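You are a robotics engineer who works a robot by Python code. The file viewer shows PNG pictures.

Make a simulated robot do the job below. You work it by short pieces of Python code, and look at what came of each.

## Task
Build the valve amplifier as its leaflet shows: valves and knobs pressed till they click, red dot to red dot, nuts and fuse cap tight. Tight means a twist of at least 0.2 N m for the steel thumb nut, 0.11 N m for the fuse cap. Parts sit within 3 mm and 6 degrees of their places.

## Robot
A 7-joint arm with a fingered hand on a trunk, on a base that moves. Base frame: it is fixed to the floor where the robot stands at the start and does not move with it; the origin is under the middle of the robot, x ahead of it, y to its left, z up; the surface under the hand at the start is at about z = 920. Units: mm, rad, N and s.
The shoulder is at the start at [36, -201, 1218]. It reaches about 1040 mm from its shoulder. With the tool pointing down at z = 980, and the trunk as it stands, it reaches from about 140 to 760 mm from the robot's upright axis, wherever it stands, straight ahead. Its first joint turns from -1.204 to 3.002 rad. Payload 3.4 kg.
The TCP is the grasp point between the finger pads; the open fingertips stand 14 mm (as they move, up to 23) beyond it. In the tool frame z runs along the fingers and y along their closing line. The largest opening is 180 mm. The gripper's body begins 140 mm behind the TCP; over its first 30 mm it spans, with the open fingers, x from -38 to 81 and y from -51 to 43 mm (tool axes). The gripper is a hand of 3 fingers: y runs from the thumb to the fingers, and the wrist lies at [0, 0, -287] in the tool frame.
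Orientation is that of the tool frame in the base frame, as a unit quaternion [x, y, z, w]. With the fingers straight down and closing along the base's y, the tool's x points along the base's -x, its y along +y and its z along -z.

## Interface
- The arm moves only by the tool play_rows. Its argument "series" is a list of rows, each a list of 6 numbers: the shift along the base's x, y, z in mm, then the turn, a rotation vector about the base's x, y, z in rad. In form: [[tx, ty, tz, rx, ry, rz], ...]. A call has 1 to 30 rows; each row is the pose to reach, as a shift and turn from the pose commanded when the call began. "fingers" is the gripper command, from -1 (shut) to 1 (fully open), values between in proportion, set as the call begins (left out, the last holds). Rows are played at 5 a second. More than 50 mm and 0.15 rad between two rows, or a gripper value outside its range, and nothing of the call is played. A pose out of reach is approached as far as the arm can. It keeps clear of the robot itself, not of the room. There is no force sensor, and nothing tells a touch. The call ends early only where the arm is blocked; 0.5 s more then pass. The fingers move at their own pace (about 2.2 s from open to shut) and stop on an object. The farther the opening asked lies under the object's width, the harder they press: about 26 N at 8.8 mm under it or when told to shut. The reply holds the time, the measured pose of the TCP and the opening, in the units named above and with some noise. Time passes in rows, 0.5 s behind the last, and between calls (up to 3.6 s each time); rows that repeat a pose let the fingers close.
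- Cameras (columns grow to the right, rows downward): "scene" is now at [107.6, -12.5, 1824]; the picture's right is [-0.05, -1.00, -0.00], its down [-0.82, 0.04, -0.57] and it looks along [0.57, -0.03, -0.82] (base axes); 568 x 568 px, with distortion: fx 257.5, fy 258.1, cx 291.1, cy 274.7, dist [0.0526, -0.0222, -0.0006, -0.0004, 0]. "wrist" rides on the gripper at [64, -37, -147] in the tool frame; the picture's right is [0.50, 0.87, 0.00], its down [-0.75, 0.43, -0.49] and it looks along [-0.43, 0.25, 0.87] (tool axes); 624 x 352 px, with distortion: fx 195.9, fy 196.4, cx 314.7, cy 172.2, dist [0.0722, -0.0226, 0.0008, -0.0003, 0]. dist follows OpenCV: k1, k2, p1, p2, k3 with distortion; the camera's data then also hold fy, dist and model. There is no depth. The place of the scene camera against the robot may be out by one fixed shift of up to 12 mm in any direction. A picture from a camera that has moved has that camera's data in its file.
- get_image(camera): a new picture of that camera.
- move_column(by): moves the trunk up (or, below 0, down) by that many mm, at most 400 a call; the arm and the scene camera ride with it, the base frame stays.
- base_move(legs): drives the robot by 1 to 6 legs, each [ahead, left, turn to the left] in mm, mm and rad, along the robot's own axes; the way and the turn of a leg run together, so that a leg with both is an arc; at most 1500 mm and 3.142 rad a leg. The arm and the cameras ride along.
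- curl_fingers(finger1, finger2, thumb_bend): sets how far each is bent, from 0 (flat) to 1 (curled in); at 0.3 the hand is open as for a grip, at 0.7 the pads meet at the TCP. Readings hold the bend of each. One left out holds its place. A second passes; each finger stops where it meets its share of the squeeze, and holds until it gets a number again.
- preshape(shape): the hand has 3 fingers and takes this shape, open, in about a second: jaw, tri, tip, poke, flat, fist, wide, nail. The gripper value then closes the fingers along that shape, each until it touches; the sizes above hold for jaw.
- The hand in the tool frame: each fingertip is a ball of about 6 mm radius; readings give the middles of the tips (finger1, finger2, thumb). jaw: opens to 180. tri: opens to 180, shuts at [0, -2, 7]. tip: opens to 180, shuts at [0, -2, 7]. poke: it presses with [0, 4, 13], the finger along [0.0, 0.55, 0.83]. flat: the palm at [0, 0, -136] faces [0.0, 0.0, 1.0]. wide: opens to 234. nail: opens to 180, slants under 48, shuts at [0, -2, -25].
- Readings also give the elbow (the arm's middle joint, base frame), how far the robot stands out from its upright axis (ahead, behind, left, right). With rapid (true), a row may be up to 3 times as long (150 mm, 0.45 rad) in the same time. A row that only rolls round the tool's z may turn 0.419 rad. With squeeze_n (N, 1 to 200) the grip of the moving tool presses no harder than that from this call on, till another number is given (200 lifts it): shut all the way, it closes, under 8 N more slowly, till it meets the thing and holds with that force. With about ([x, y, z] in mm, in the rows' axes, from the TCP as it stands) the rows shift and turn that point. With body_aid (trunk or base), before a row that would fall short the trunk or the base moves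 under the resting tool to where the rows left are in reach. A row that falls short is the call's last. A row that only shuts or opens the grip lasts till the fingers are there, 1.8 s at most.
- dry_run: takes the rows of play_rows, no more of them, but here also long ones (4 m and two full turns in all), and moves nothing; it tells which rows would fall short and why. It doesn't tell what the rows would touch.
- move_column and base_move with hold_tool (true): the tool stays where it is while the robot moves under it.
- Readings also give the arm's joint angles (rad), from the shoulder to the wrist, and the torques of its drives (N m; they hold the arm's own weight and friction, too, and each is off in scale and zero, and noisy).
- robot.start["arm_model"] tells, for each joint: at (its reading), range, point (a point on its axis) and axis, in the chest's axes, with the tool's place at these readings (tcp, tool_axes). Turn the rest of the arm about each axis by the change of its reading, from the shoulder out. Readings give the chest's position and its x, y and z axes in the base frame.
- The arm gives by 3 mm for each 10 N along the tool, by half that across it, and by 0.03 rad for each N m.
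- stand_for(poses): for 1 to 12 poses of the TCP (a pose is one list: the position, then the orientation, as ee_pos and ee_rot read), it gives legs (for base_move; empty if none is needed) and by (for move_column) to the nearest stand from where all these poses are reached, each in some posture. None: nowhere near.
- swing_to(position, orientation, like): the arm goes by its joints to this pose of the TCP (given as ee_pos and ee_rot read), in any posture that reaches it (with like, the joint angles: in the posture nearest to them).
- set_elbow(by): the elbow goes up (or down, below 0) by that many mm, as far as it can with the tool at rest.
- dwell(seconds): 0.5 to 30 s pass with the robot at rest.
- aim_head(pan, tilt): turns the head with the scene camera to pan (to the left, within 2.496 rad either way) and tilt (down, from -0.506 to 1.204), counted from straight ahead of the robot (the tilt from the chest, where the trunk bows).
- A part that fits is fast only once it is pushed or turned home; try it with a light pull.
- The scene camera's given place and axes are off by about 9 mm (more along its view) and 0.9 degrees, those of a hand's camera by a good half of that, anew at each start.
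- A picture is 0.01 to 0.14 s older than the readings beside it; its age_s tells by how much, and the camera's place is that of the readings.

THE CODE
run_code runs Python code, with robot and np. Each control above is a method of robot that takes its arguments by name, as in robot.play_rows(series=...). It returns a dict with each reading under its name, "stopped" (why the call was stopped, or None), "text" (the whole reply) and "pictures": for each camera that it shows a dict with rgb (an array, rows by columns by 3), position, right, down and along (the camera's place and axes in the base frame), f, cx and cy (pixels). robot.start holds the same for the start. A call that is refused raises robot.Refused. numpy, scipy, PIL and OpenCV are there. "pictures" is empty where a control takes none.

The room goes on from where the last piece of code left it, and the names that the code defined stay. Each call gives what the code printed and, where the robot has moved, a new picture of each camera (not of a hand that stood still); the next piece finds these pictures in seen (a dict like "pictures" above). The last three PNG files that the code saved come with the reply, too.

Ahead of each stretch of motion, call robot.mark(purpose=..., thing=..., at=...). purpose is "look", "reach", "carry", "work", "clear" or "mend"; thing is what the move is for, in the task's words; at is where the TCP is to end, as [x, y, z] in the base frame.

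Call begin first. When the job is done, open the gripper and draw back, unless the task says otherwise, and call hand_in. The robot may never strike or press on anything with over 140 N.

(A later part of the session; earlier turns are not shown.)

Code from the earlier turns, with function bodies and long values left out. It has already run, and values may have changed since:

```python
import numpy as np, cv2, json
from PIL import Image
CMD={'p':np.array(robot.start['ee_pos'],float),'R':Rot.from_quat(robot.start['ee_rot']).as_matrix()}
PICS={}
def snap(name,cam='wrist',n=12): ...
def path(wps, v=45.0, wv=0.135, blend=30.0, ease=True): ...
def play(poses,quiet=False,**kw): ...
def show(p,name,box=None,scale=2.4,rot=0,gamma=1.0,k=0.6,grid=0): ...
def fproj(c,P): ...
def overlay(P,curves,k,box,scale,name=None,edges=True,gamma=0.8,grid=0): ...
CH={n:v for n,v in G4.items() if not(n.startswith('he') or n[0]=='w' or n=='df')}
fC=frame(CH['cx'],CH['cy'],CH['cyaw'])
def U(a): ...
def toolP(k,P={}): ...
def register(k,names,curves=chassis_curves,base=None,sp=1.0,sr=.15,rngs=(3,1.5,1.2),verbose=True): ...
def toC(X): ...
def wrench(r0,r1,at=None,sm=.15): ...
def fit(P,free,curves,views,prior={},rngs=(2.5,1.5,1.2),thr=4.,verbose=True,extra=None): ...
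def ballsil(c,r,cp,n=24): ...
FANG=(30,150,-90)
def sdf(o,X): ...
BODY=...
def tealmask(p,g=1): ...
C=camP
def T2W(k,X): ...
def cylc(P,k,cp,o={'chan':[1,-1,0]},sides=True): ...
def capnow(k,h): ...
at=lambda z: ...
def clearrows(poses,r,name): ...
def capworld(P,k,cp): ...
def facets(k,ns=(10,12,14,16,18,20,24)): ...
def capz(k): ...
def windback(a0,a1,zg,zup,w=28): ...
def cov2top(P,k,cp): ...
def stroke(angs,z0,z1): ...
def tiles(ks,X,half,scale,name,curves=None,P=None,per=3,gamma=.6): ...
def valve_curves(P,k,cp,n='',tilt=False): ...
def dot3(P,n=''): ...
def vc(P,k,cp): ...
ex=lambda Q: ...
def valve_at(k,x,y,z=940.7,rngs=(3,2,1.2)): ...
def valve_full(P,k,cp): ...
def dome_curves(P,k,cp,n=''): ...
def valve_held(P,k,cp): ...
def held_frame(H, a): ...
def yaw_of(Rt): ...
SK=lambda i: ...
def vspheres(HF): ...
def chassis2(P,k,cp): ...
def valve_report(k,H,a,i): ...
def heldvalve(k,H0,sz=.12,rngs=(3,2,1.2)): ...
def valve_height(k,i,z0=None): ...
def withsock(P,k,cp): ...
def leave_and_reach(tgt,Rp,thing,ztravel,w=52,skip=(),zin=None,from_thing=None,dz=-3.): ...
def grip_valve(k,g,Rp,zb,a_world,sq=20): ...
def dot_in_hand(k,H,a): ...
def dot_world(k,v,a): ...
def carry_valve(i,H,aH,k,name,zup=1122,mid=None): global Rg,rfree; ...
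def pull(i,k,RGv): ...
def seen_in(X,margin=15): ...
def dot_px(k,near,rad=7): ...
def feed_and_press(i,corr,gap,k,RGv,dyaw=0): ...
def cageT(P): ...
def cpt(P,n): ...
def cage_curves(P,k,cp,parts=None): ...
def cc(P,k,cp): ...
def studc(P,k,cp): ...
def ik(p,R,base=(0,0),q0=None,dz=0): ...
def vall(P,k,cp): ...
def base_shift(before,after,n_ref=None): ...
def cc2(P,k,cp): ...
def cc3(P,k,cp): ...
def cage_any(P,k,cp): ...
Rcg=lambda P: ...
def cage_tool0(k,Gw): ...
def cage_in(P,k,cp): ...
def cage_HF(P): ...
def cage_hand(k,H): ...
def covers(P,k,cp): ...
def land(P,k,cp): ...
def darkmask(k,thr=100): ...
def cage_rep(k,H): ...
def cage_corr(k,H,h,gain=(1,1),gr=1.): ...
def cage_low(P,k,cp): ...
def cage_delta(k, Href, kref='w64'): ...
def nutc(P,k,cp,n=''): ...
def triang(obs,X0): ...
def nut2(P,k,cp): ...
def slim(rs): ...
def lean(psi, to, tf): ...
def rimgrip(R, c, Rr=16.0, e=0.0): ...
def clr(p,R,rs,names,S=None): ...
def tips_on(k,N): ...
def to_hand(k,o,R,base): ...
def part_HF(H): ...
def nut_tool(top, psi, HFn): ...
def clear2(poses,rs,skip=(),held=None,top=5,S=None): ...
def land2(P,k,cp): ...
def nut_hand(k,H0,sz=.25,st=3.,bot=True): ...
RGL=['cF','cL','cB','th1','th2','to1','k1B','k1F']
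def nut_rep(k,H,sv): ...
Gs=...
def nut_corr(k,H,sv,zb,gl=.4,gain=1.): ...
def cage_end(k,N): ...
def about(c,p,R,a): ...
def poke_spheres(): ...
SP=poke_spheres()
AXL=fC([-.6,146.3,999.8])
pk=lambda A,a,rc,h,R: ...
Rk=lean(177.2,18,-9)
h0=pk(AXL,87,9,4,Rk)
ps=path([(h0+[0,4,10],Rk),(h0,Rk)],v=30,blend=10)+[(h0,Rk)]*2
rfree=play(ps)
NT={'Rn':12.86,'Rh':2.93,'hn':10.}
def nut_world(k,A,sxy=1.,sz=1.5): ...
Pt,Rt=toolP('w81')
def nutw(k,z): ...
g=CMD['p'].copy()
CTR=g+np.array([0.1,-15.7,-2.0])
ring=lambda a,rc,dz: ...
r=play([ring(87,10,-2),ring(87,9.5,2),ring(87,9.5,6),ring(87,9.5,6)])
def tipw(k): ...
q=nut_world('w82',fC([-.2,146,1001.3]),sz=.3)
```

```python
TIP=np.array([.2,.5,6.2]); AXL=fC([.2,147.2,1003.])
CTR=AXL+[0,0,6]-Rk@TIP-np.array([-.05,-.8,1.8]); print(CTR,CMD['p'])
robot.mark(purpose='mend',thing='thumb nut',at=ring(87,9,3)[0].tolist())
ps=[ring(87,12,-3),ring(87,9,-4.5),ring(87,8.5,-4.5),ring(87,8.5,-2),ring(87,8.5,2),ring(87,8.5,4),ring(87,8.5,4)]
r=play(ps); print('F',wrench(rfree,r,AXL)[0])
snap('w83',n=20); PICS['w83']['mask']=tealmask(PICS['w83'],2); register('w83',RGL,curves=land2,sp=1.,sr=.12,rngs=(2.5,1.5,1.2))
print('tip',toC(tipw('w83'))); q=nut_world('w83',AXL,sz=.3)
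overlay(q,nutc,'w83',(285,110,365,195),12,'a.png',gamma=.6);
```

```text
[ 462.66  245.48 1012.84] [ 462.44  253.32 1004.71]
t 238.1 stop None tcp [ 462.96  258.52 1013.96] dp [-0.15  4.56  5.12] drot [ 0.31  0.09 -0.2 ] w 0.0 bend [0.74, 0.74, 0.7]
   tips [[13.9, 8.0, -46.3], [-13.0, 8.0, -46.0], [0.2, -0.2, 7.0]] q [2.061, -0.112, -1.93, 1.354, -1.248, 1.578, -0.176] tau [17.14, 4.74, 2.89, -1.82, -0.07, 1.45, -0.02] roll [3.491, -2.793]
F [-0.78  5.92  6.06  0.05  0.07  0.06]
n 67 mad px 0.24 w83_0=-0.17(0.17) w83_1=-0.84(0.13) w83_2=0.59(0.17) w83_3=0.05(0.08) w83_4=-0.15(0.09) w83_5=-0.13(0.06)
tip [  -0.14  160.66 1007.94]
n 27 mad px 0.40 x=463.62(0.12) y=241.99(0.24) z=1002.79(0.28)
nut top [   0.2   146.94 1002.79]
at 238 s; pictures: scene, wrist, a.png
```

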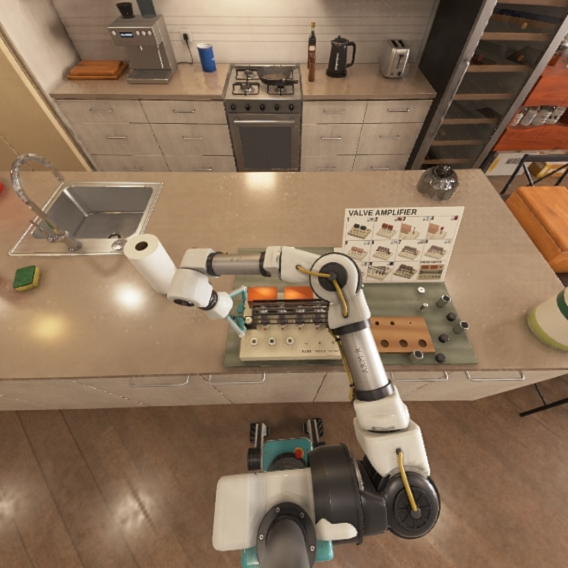

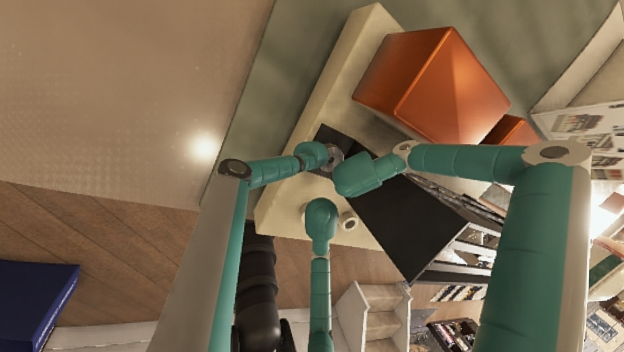

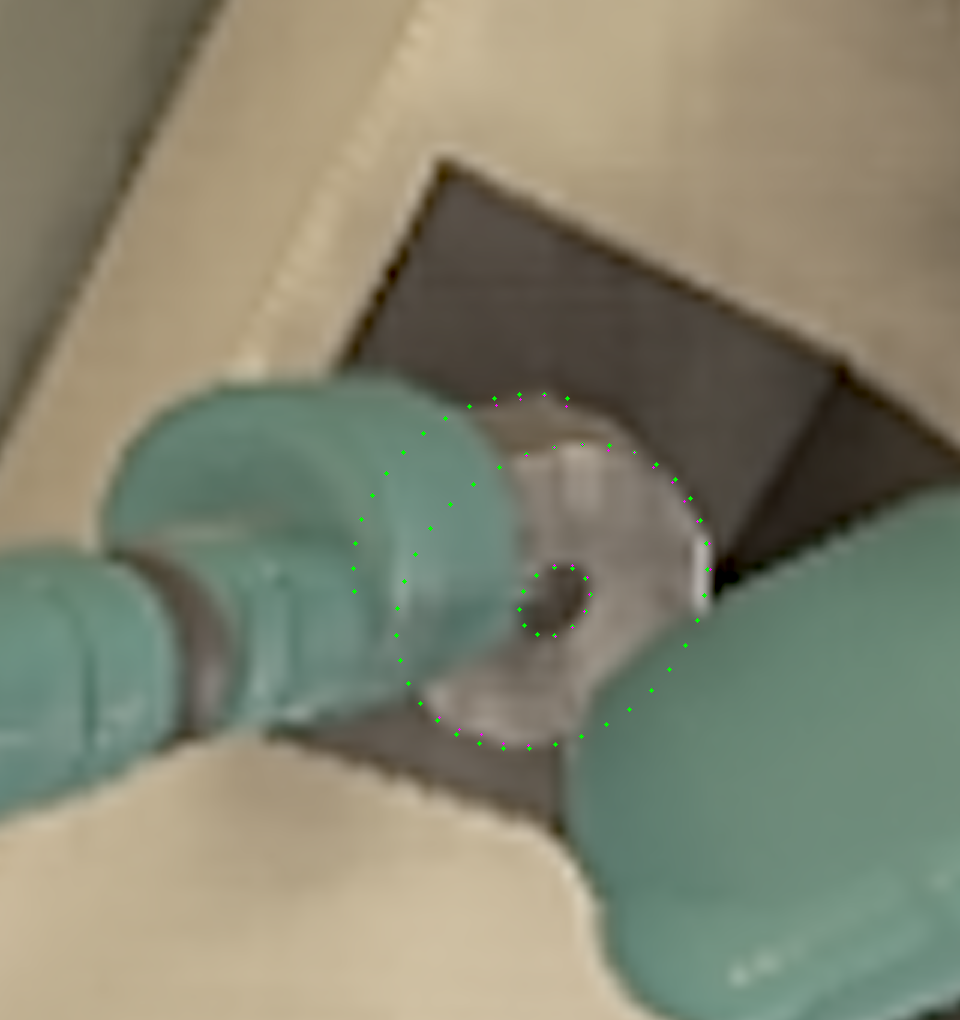

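```python
r=play([ring(87,12,-4),ring(87,10,-7),ring(87,8,-7),ring(87,8,-6),ring(87,8,-6)]); print('F',wrench(rfree,r,AXL)[0]); rf2=r
snap('w84',n=20); PICS['w84']['mask']=tealmask(PICS['w84'],2); register('w84',RGL,curves=land2,sp=1.,sr=.12,rngs=(2.5,1.5,1.2))
print('tip',toC(tipw('w84')),'true-cmd',toolP('w84')[0]-CMD['p']); q=nut_world('w84',AXL,sz=1.5)
overlay(q,nutc,'w84',(285,110,365,195),12,'a.png',gamma=.6);
```

```text
t 239.1 stop None tcp [ 463.77  253.03 1019.43] dp [ 0.69 -0.44  0.59] drot [ 0.03  0.19 -0.17] w 0.0 bend [0.74, 0.74, 0.7]
   tips [[13.9, 8.0, -46.3], [-13.0, 8.0, -46.0], [0.2, -0.2, 7.0]] q [2.068, -0.105, -1.927, 1.36, -1.244, 1.59, -0.18] tau [21.33, 4.78, 8.44, -3.85, 0.53, 0.02, -0.1] roll [3.491, -2.793]
F [-0.97 -2.34 -3.89  0.01  0.01  0.02]
n 77 mad px 0.33 w84_0=-0.64(0.16) w84_1=-0.55(0.12) w84_2=-0.12(0.16) w84_3=0.08(0.08) w84_4=-0.10(0.09) w84_5=-0.23(0.06)
tip [   0.45  155.44 1012.69] true-cmd [ 0.05 -0.99  0.46]
n 22 mad px 0.19 x=463.35(0.24) y=241.96(0.63) z=1002.50(0.90)
nut top [  -0.07  146.9  1002.5 ]
at 239 s; pictures: scene, wrist, a.png
```

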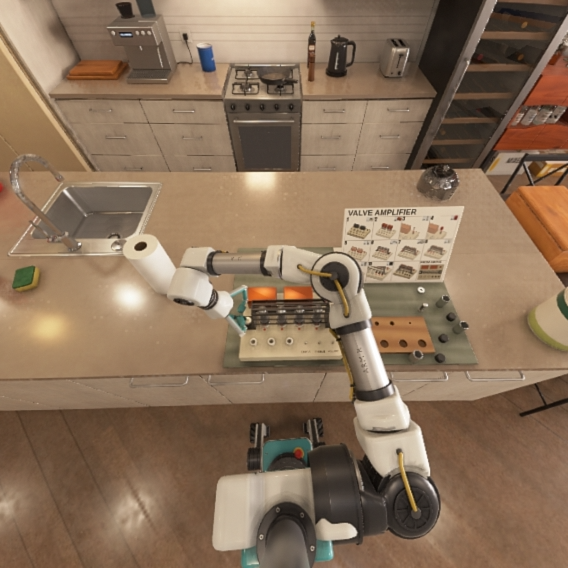

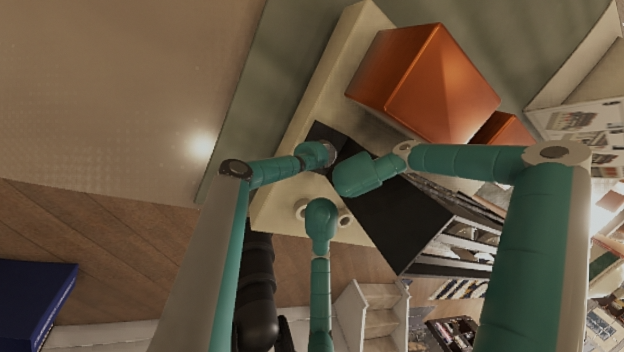

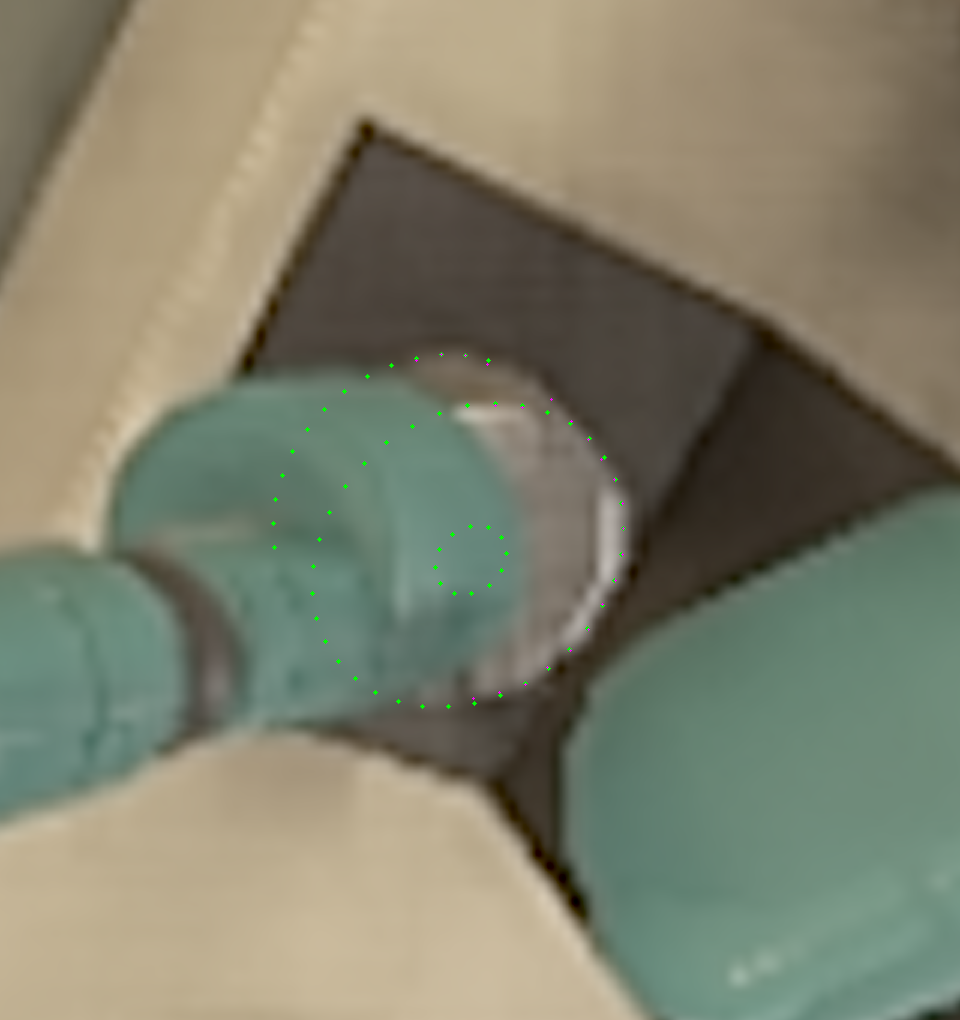

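```python
rfree=rf2; CTR=CTR+[-.2,0,3.3]
def circle(a0,turns,rc,dz0,dz1,n=10):
    m=int(round(turns*n)); return [ring(a0-360*turns*(i+1)/m,rc,dz0+(dz1-dz0)*(i+1)/m) for i in range(m)]
robot.mark(purpose='work',thing='thumb nut',at=ring(87,9,4)[0].tolist())
ps=[ring(87,8.5,0),ring(87,8.5,3),ring(80,8.8,4.5)]+circle(80,1,9.3,4.5,5.5)
r=play(ps); print('F',wrench(rfree,r,AXL)[0])
snap('w85',n=20); PICS['w85']['mask']=tealmask(PICS['w85'],2); register('w85',RGL,curves=land2,sp=1.,sr=.12,rngs=(2.5,1.5,1.2))
print('tip',toC(tipw('w85')),'true-cmd',toolP('w85')[0]-CMD['p']); q=nut_world('w85',AXL,sxy=.3,sz=3)
overlay(q,nutc,'w85',(285,110,365,195),12,'a.png',gamma=.6);
```

```text
t 242.3 stop None tcp [ 462.12  250.37 1012.71] dp [-1.95 -4.27  2.07] drot [-0.2   0.14 -0.28] w 0.0 bend [0.74, 0.74, 0.7]
   tips [[13.9, 8.0, -46.3], [-13.0, 8.0, -46.0], [-0.3, 6.1, 5.7]] q [2.054, -0.108, -1.93, 1.36, -1.255, 1.588, -0.173] tau [19.71, 1.72, 9.21, -4.32, 0.66, -2.0, -0.11] roll [3.491, -2.793]
F [-1.02 -5.68  4.56  0.04  0.02  0.02]
n 80 mad px 0.40 w85_0=0.07(0.15) w85_1=-0.90(0.12) w85_2=-0.26(0.14) w85_3=0.08(0.08) w85_4=-0.21(0.09) w85_5=-0.05(0.05)
tip [  -1.2   146.77 1008.94] true-cmd [-1.89 -5.17  1.81]
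n 17 mad px 0.18 x=463.24(0.13) y=242.36(0.28) z=1003.21(0.48)
nut top [  -0.2   147.29 1003.21]
at 242 s; pictures: scene, wrist, a.png
```

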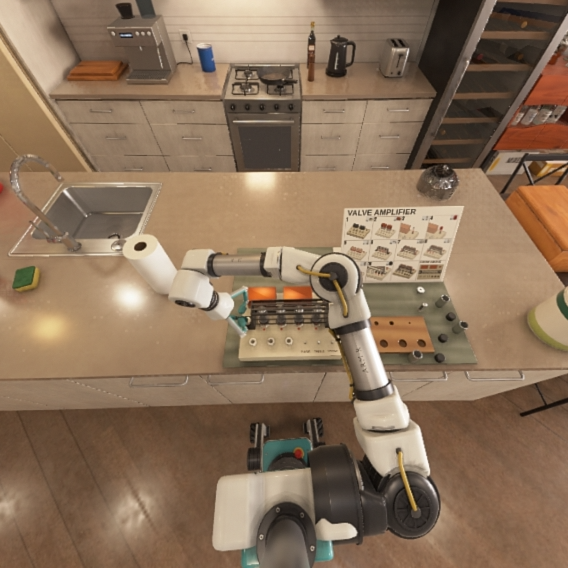

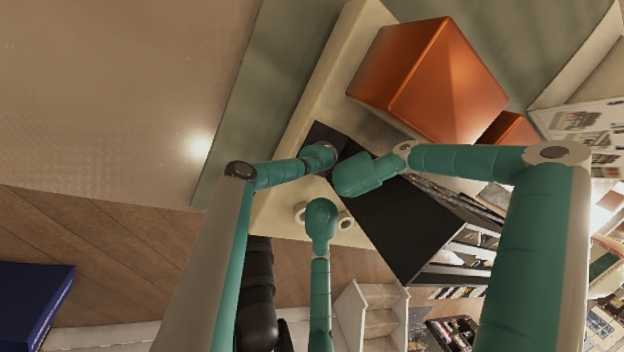

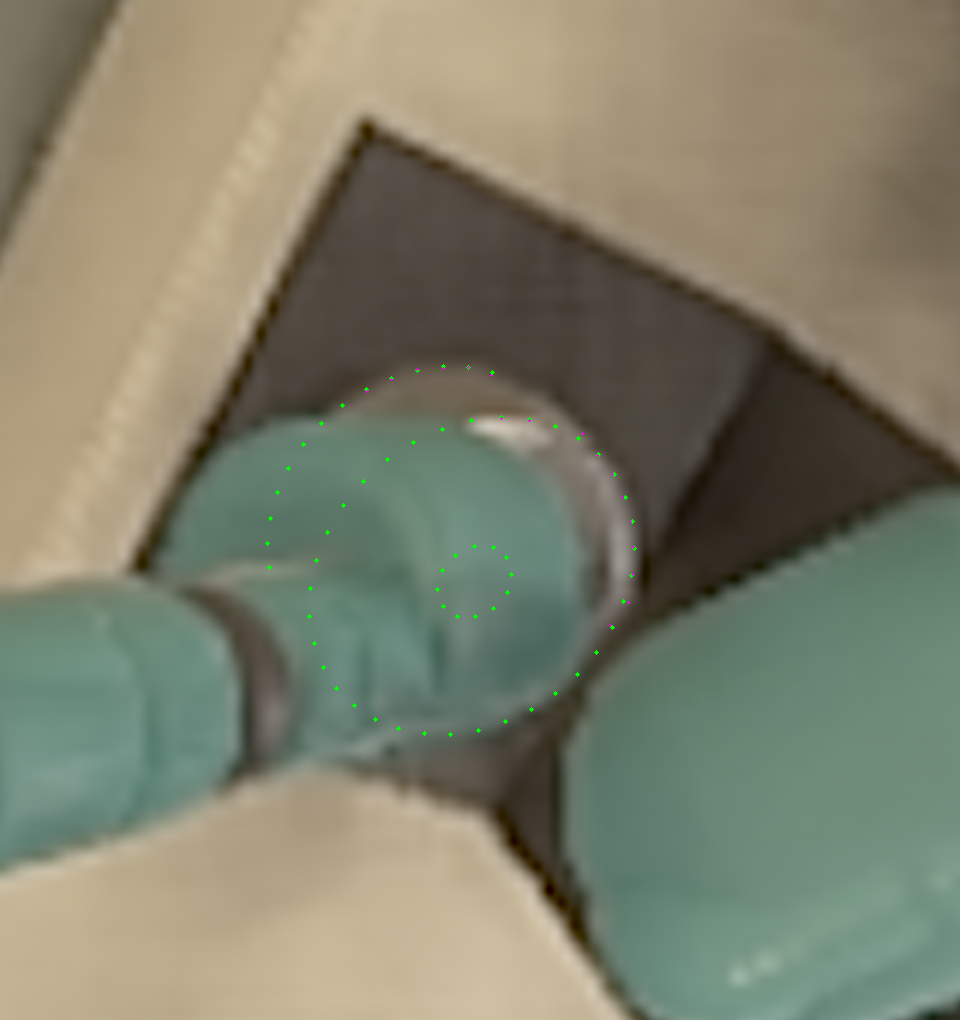

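```python
def poke_spheres():
    out=[]
    for a,(Pp,D,T) in zip(FANG,[((83,-88),(54,-45),(16,-46))]*2+[((49,-67.5),(29,-18),(-.3,6.3))]):
        e=U(a); Pn=lambda q:e*q[0]+[0,0,q[1]]; B,Pp,D,T=Pn((29,-146)),Pn(Pp),Pn(D),Pn(T)
        for t in np.linspace(0,1,14): out.append((*(B+(Pp-B)*t),9.)); out.append((*(Pp+(D-Pp)*t),8.5-t)); out.append((*(T+(D-T)*t),7+t))
    return np.r_[np.array(out),BODY]
SP=poke_spheres(); TIP=np.array([.2,.2,6.4]); ERR=np.array([0,-.9,1.2]); AX=fC([0,147.3,0])
rim=lambda a,rc,z:(AX+U(a)*rc+[0,0,z]-Rk@TIP-ERR,Rk)
A0=87.2
def stroke_rows(z,ri=14.,ro=26.,half=88):
    return [rim(A0+half,ri+3,z)]+[rim(A0+half-2*half*t,ri,z) for t in (.12,.3,.48,.66,.84,1.)]+[rim(A0-half,ro-1,z),rim(A0-half*.55,ro+1,z),rim(A0,ro+1,z),rim(A0+half*.55,ro+1,z),rim(A0+half,ro-1,z)]
g=CMD['p'].copy()
ps=[(g+[0,-3,7],Rk),(g+[0,0,12],Rk),(g+[0,9,12],Rk),rim(A0,26,1008),rim(A0,26,998),rim(A0,26,998),rim(A0,26,998)]
print(clear2(ps+[rim(A0+48,27,998)]+stroke_rows(998)+stroke_rows(993.5),0,S=SP,skip=('studL',)))
robot.mark(purpose='mend',thing='thumb nut',at=ps[-1][0].tolist())
rfree=play(ps)
def nut_z(k,z0):
    snap(k,n=24); PICS[k]['mask']=tealmask(PICS[k],2); register(k,RGL,curves=land2,sp=1.,sr=.12,rngs=(2.5,1.5,1.2),verbose=False); c=cage_end(k,SIDE)
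    d=np.array([c['x'],c['y'],c['z']])-CG0; PICS[k]['dp'][:3]-=d   # tie the view to the cage's foot
    q=fit({**NT,'x':AX[0],'y':AX[1],'z':z0},['x','y','z'],nutc,[k],{'x':(AX[0],.25),'y':(AX[1],.05)},rngs=(3,2,1.2)); print(k,'nut top z %.2f'%q['z'],'tip',tipw(k)-AX); return q
SIDE='L'; CG0=fC([-.7,-.4,981.1])
q=nut_z('w86',1003.); overlay(q,nutc,'w86',(300,120,380,205),12,'a.png',gamma=.6);
```

```text
clear [('cagefeet', (1.9, 31)), ('chassis', (5.4, 31)), ('cover1', (6.3, 27)), ('cage', (9.2, 27)), ('ssock1', (33.6, 31))]
1.9
t 243.8 stop None tcp [ 464.5   270.19 1004.23] dp [ 0.86 -1.24  1.51] drot [-0.05  0.31 -0.22] w 0.0 bend [0.74, 0.74, 0.7]
   tips [[13.9, 8.0, -46.3], [-13.0, 8.0, -46.0], [0.3, 0.4, 7.6]] q [2.042, -0.155, -1.943, 1.309, -1.246, 1.576, -0.18] tau [21.35, 4.76, 8.42, -3.77, 0.53, -0.02, -0.03] roll [3.491, -2.793]
cage [ -0.83  -0.71 981.18]
n 21 mad px 0.16 x=463.39(0.16) y=242.36(0.05) z=1002.58(0.18)
w86 nut top z 1002.58 tip [  1.62  24.23 997.65]
at 244 s; pictures: scene, wrist, a.png
```

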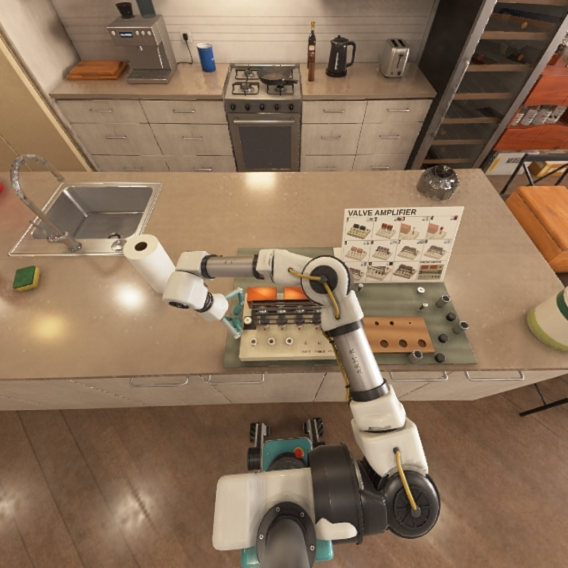

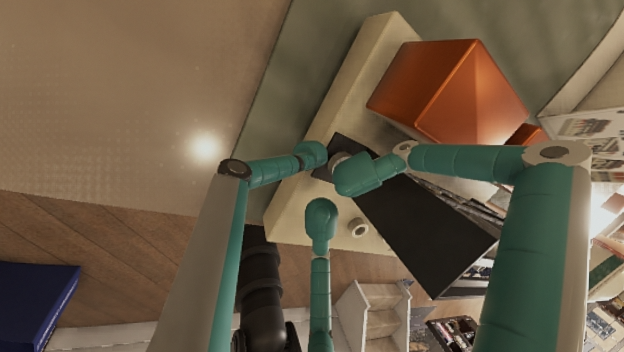

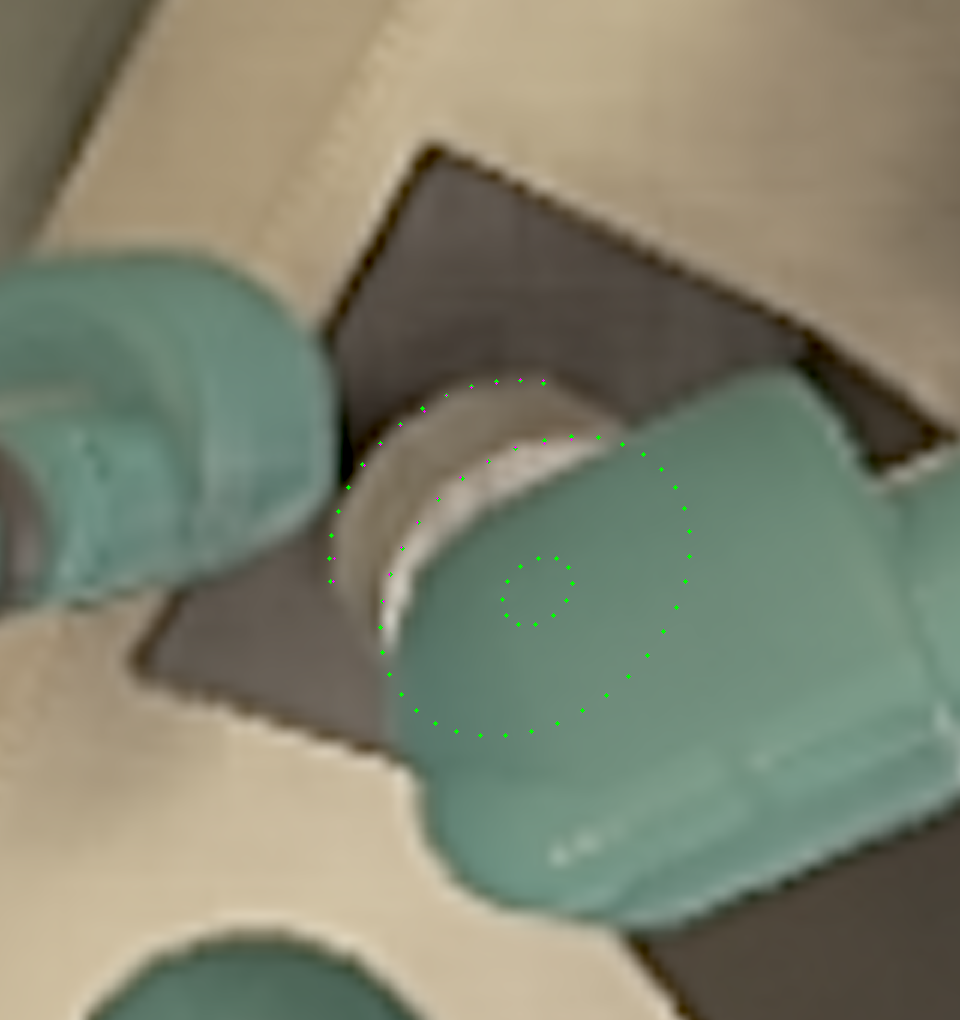

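```python
ERR=np.array([.9,-1.8,.8])
S1=stroke_rows(998); robot.mark(purpose='work',thing='thumb nut',at=S1[6][0].tolist())
r=play([rim(A0+48,27,998),S1[-1]]+S1[:4]); print('F',wrench(rfree,r,AXL)[0])
snap('w87',n=12); PICS['w87']['mask']=tealmask(PICS['w87'],2); register('w87',RGL,curves=land2,sp=1.,sr=.12,rngs=(2.5,1.5,1.2),verbose=False); print('tip',tipw('w87')-AX,'cmd tip',CMD['p']+ERR+Rk@TIP-AX)
show(PICS['w87'],'a.png',(285,110,365,195),12,gamma=.6);
```

```text
t 245.5 stop None tcp [ 460.81  260.93 1004.18] dp [-0.48  0.56  1.06] drot [ 0.2   0.3  -0.16] w 0.0 bend [0.74, 0.74, 0.7]
   tips [[13.9, 8.0, -46.3], [-13.0, 8.0, -46.0], [0.0, -0.1, 7.9]] q [2.044, -0.126, -1.937, 1.351, -1.255, 1.571, -0.166] tau [22.34, 5.04, 7.35, -3.46, -0.3, 0.28, -0.04] roll [3.491, -2.793]
F [-1.89  1.78  0.5   0.03  0.11 -0.02]
tip [ -2.62  15.02 996.97] cmd tip [ -0.18  14.   998.  ]
at 246 s; pictures: scene, wrist, a.png
```

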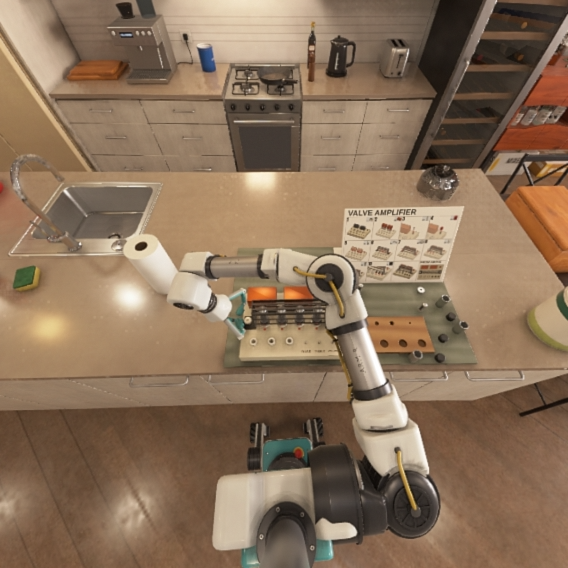

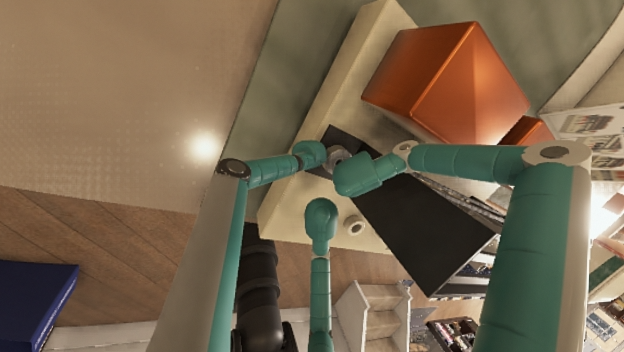

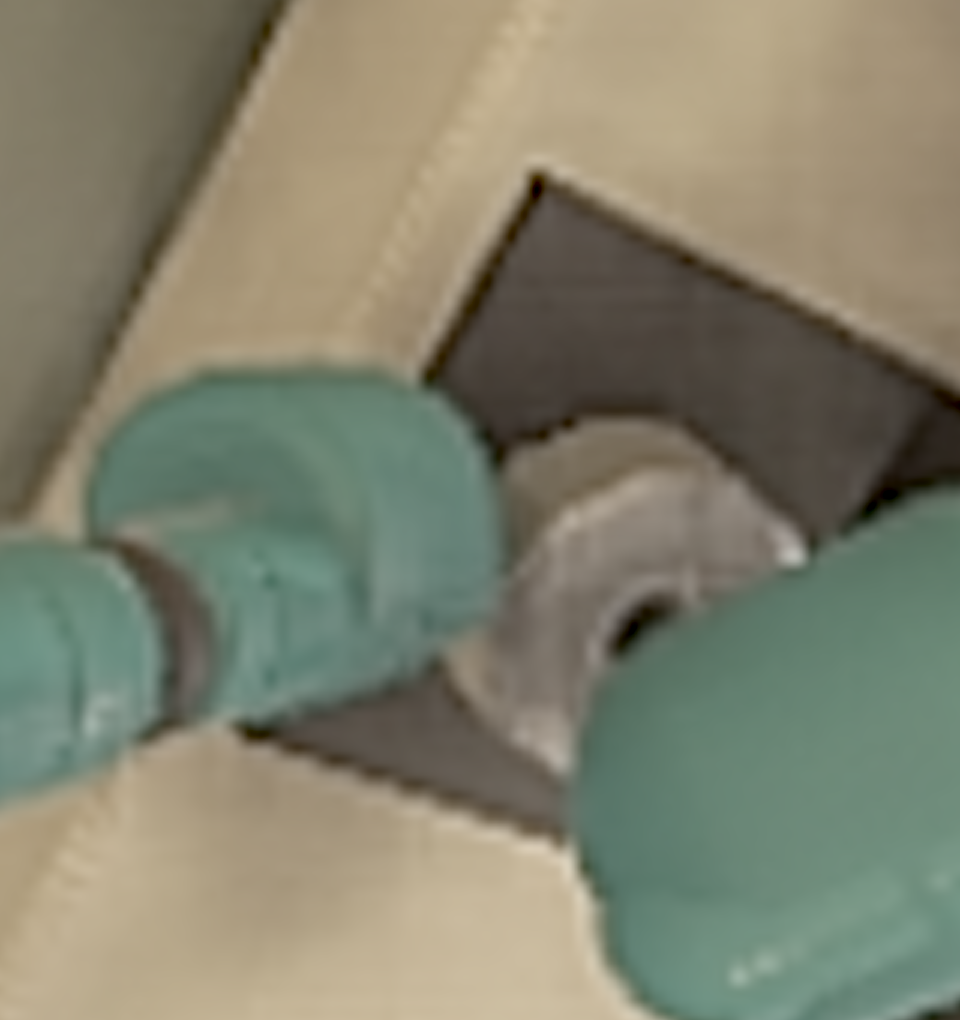

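```python
def nut_fit(k,z0,sy=.05):
    c=cage_end(k,SIDE); d=np.array([c['x'],c['y'],c['z']])-CG0; PICS[k]['dp'][:3]-=d
    q=fit({**NT,'x':AX[0],'y':AX[1],'z':z0},['x','y','z'],nutc,[k],{'x':(AX[0],.5),'y':(AX[1],sy)},rngs=(3,2,1.2)); print(k,'nut top',toC([q['x'],q['y'],q['z']]),'tip',tipw(k)-AX); return q
q=nut_fit('w87',1002.6); a=overlay(q,lambda P,k,cp:{**nutc(P,k,cp),'ball':ballsil(tipw(k),6,cp,24)},'w87',(295,125,365,185),10,gamma=.6,edges=False)
q=nut_fit('w81',1002.6); b=overlay(q,lambda P,k,cp:{**nutc(P,k,cp),'ball':ballsil(tipw(k),6,cp,24)},'w81',(295,125,365,185),10,gamma=.6,edges=False)
Image.fromarray(np.hstack([a,b])).save('a.png')
snap('s87','scene',n=40); show(PICS['s87'],'b.png',(225,300,275,345),22,gamma=.7);
```

```text
cage [ -0.89  -0.81 981.17]
n 27 mad px 0.34 x=463.66(0.11) y=242.35(0.05) z=1002.23(0.20)
w87 nut top [   0.22  147.3  1002.23] tip [ -2.41  15.42 996.9 ]
cage [ -0.92  -0.66 981.35]
n 29 mad px 0.48 x=463.74(0.10) y=242.35(0.05) z=1002.63(0.21)
w81 nut top [   0.3   147.31 1002.63] tip [  -0.12   14.57 1009.03]
at 246 s; pictures: a.png, b.png
```

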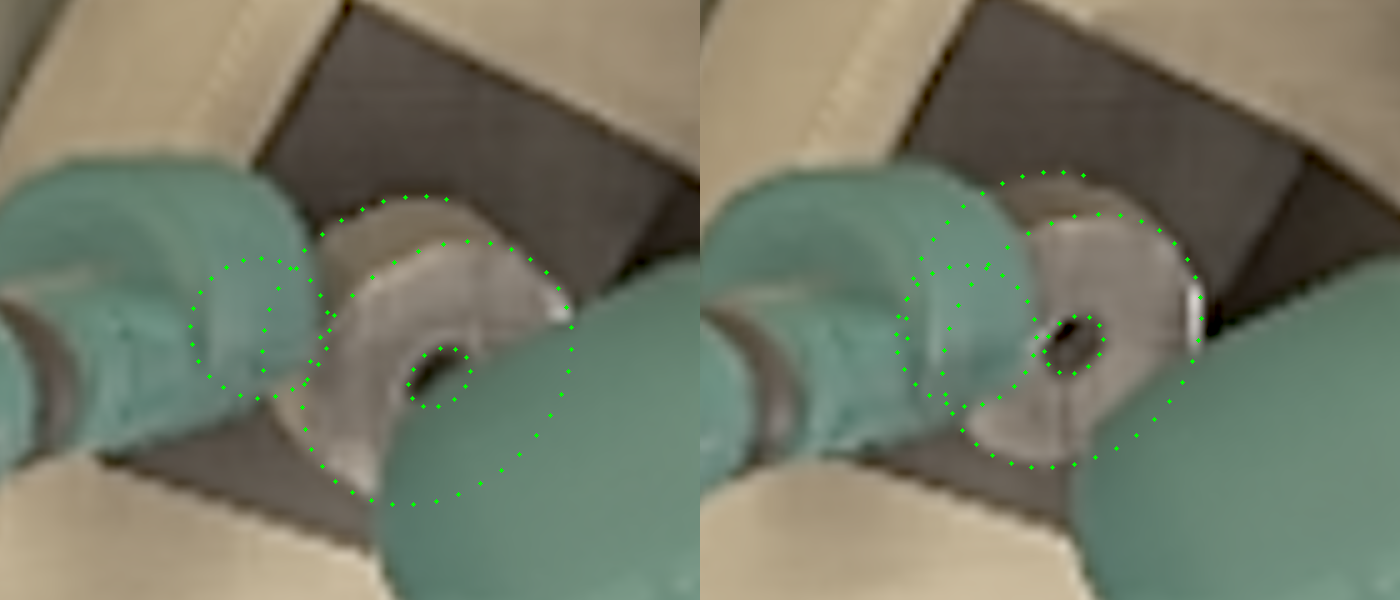

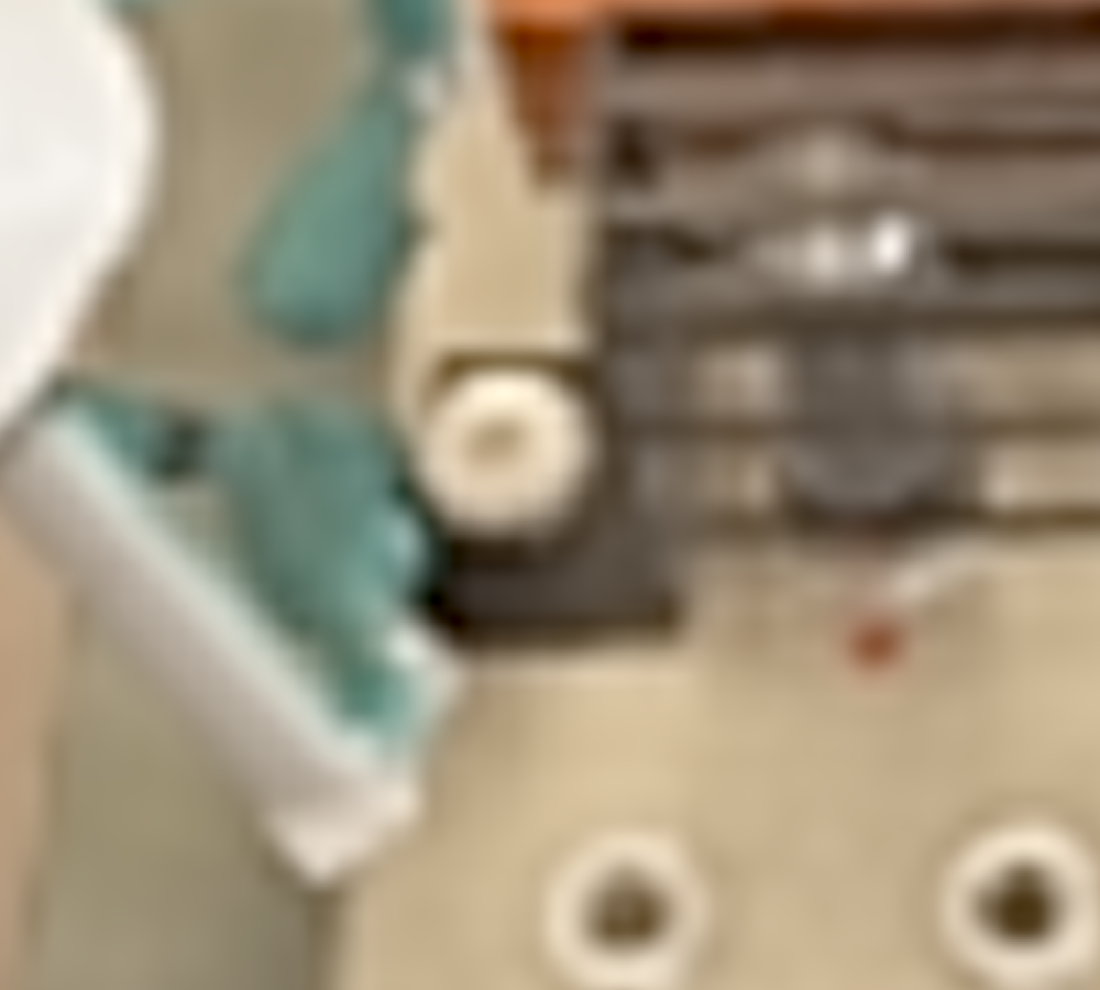

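```python
ERR=np.array([.3,-1.5,.5])
S1=stroke_rows(997.5,ri=12,ro=24); S2=stroke_rows(997,ri=12,ro=24)
r=play(S1[4:]+S2[:4]); print('F',wrench(rfree,r,AXL)[0])
snap('w88',n=16); PICS['w88']['mask']=tealmask(PICS['w88'],2); register('w88',RGL,curves=land2,sp=1.,sr=.12,rngs=(2.5,1.5,1.2),verbose=False); q=nut_fit('w88',1001.3); print('cmd tip',CMD['p']+ERR+Rk@TIP-AX)
overlay(q,nutc,'w88',(295,125,365,185),12,'a.png',gamma=.6);
```

```text
t 248.5 stop None tcp [ 462.75  260.01 1001.23] dp [ 0.83  1.95 -1.18] drot [ 0.3  0.3 -0.2] w 0.0 bend [0.74, 0.74, 0.7]
   tips [[13.9, 8.0, -46.3], [-13.0, 8.0, -46.0], [0.4, -1.8, 8.1]] q [2.046, -0.124, -1.944, 1.351, -1.251, 1.564, -0.169] tau [22.65, 5.67, 7.63, -3.62, -0.19, 0.45, -0.02] roll [3.491, -2.793]
F [-1.59  1.96 -0.73  0.01  0.08  0.  ]
cage [ -0.9   -0.96 981.12]
n 25 mad px 0.43 x=463.96(0.12) y=242.34(0.05) z=1001.90(0.22)
w88 nut top [   0.52  147.31 1001.9 ] tip [  0.05  16.23 994.6 ]
cmd tip [ -0.15  12.   997.  ]
at 248 s; pictures: scene, wrist, a.png
```

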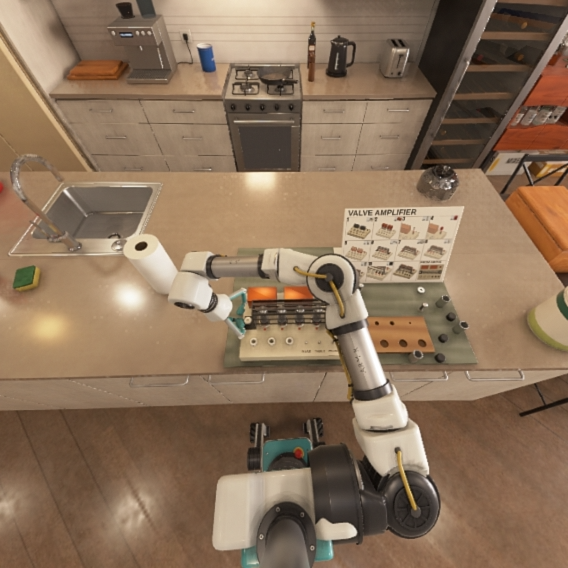

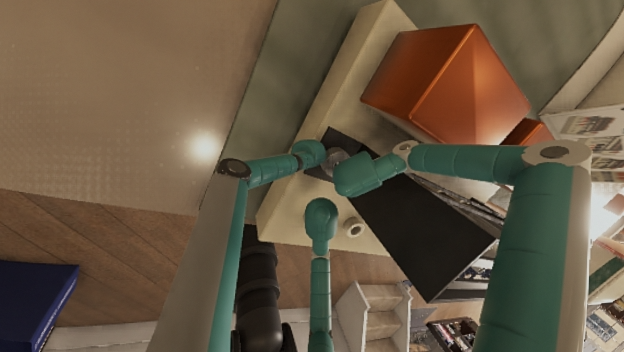

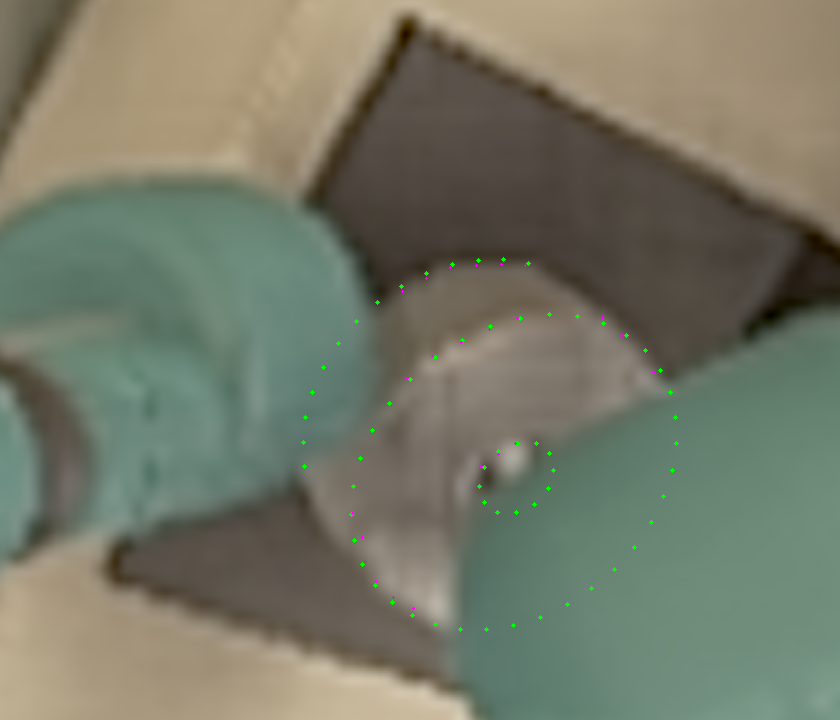

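```python
def stroke_rows(z,ri=8.,ro=23.,half=88):
    return [rim(A0+half,ri+4,z)]+[rim(A0+half-2*half*t,ri,z) for t in (.1,.3,.5,.7,.88,1.05)]+[rim(A0-half,ro-1,z),rim(A0-half*.55,ro+1,z),rim(A0,ro+1,z),rim(A0+half*.55,ro+1,z),rim(A0+half,ro-1,z)]
S1=stroke_rows(998); S2=stroke_rows(997.5); S3=stroke_rows(997)
r=play(S1[4:]+S2+S3[:4]); print('F',wrench(rfree,r,AXL)[0])
def chk(k,z0):
    snap(k,n=16); PICS[k]['mask']=tealmask(PICS[k],2); register(k,RGL,curves=land2,sp=1.,sr=.12,rngs=(2.5,1.5,1.2),verbose=False); q=nut_fit(k,z0); print('cmd tip',CMD['p']+ERR+Rk@TIP-AX)
    u=fproj(C(k),[q['x'],q['y'],q['z']])[0].astype(int); overlay(q,nutc,k,(u[0]-42,u[1]-40,u[0]+28,u[1]+22),12,'a.png',gamma=.6); return q
q=chk('w89',1000.5)
```

```text
t 253.9 stop None tcp [ 463.67  255.64 1003.82] dp [1.21 1.58 1.41] drot [ 0.2   0.48 -0.17] w 0.0 bend [0.74, 0.74, 0.7]
   tips [[13.9, 8.0, -46.3], [-13.0, 8.0, -46.0], [-0.3, -5.7, 9.2]] q [2.046, -0.11, -1.943, 1.363, -1.255, 1.564, -0.173] tau [22.23, 6.05, 6.79, -3.25, -0.1, 1.04, -0.04] roll [3.491, -2.793]
F [-0.84  4.08 -0.31  0.01  0.05 -0.03]
cage [ -0.83  -0.59 981.16]
n 36 mad px 0.48 x=463.80(0.10) y=242.34(0.05) z=1001.34(0.20)
w89 nut top [   0.36  147.3  1001.34] tip [  1.31  15.27 992.56]
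cmd tip [  0.39   7.99 997.  ]
at 254 s; pictures: scene, wrist, a.png
```

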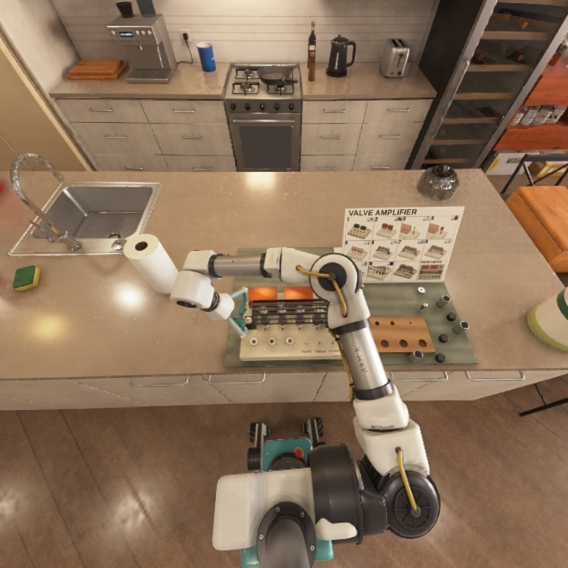

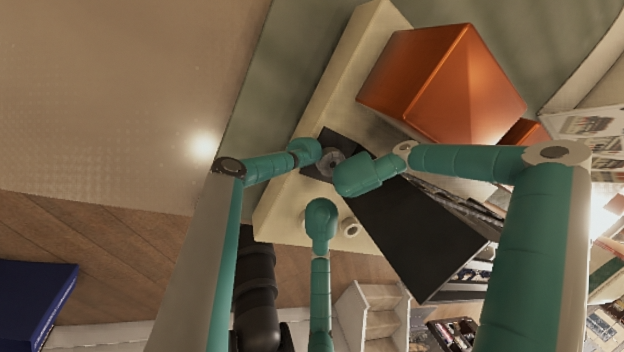

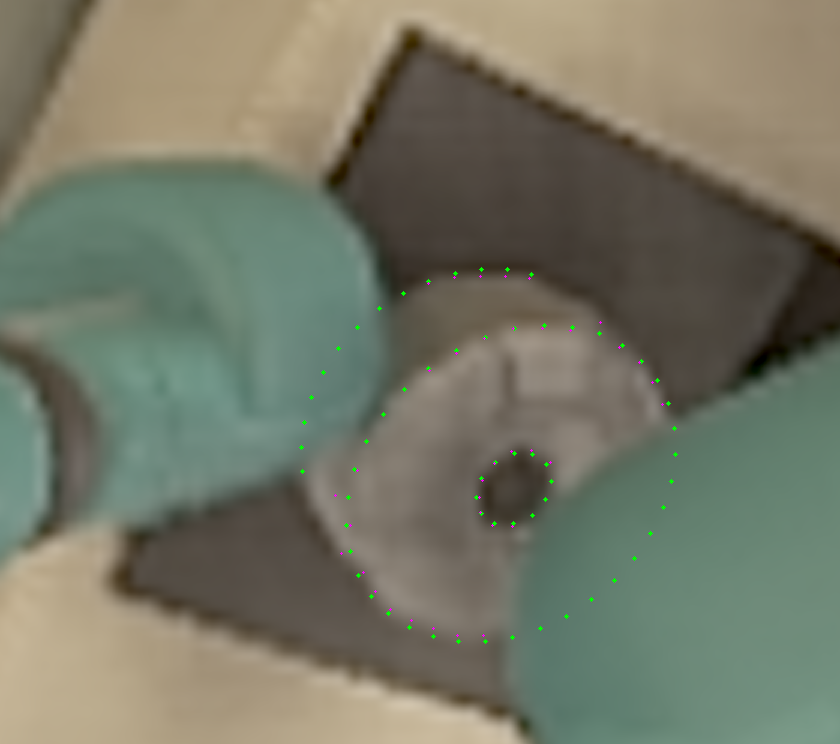

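```python
def stroke_rows(z,ri=9.,ro=26.,half=92):
    return [rim(A0+half,ri+3,z)]+[rim(A0+half-2*half*t,ri,z) for t in (.08,.28,.5,.7,.88,1.04)]+[rim(A0-half,ro-1,z),rim(A0-half*.55,ro+2,z),rim(A0,ro+2,z),rim(A0+half*.55,ro+2,z),rim(A0+half,ro-1,z)]
S1=stroke_rows(997); S2=stroke_rows(997); S3=stroke_rows(997)
ps=S1[4:]+S2+S3[:4]; assert clear2(ps,0,S=SP,skip=('studL',))>2
r=play(ps); print('F',wrench(rfree,r,AXL)[0]); q=chk('w90',1000.5)
```

```text
clear [('cagefeet', (6.1, 23)), ('cage', (8.2, 15)), ('chassis', (9.6, 23)), ('cover1', (10.4, 3)), ('ssock1', (33.0, 7))]
t 259.3 stop None tcp [ 462.64  258.89 1005.49] dp [0.13 3.83 3.08] drot [ 0.2   0.32 -0.1 ] w 0.0 bend [0.74, 0.74, 0.7]
   tips [[13.9, 8.0, -46.3], [-13.0, 8.0, -46.0], [-0.3, -2.6, 8.4]] q [2.035, -0.113, -1.93, 1.356, -1.267, 1.576, -0.169] tau [22.3, 6.15, 6.34, -3.59, -0.5, 1.02, -0.05] roll [3.491, -2.793]
F [-2.07  4.45  0.21  0.03  0.07 -0.02]
cage [ -1.02  -0.65 981.4 ]
n 33 mad px 0.31 x=463.46(0.09) y=242.35(0.05) z=1000.23(0.21)
w90 nut top [   0.02  147.29 1000.23] tip [ -0.7   14.87 995.8 ]
cmd tip [  0.44   8.99 997.  ]
at 259 s; pictures: scene, wrist, a.png
```

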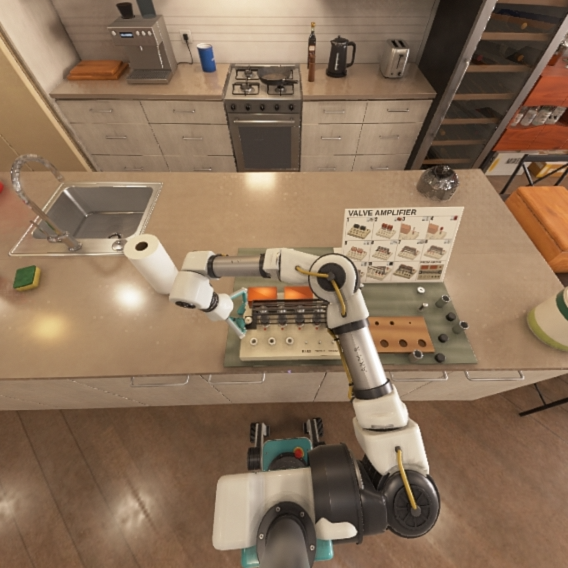

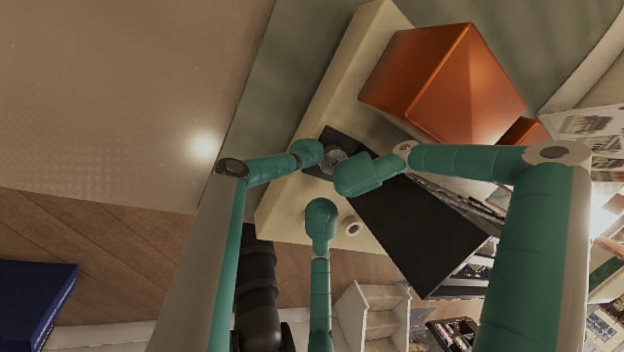

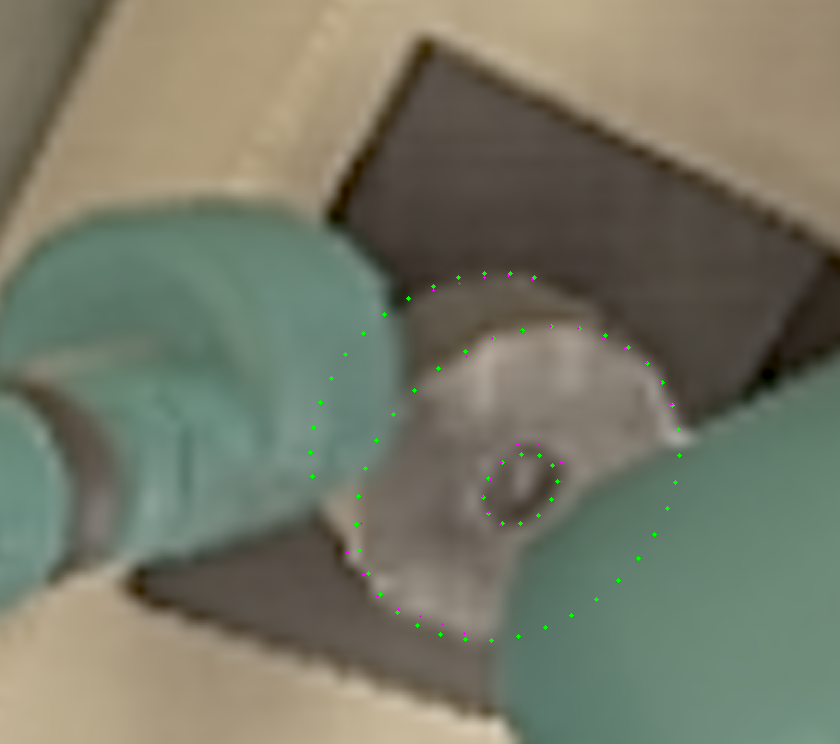

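```python
S1=stroke_rows(996.5); S2=stroke_rows(996); S3=stroke_rows(995.5)
r=play(S1[4:]+S2+S3[:4]); print('F',wrench(rfree,r,AXL)[0]); q=chk('w91',999.2)
```

```text
t 264.7 stop None tcp [ 460.69  259.47 1003.11] dp [-1.81  4.42  2.19] drot [ 0.13  0.35 -0.16] w 0.0 bend [0.74, 0.74, 0.7]
   tips [[13.9, 8.0, -46.3], [-13.0, 8.0, -46.0], [-0.3, -3.9, 8.9]] q [2.032, -0.112, -1.929, 1.361, -1.271, 1.576, -0.164] tau [22.52, 5.69, 6.6, -3.71, -0.58, 1.04, 0.0] roll [3.491, -2.793]
F [-2.21  4.26 -0.36  0.05  0.12  0.01]
cage [ -0.76   0.8  980.86]
n 35 mad px 0.58 x=463.50(0.10) y=242.34(0.05) z=999.10(0.20)
w91 nut top [  0.06 147.29 999.1 ] tip [ -1.63  15.88 992.94]
cmd tip [  0.44   8.99 995.5 ]
at 265 s; pictures: scene, wrist, a.png
```

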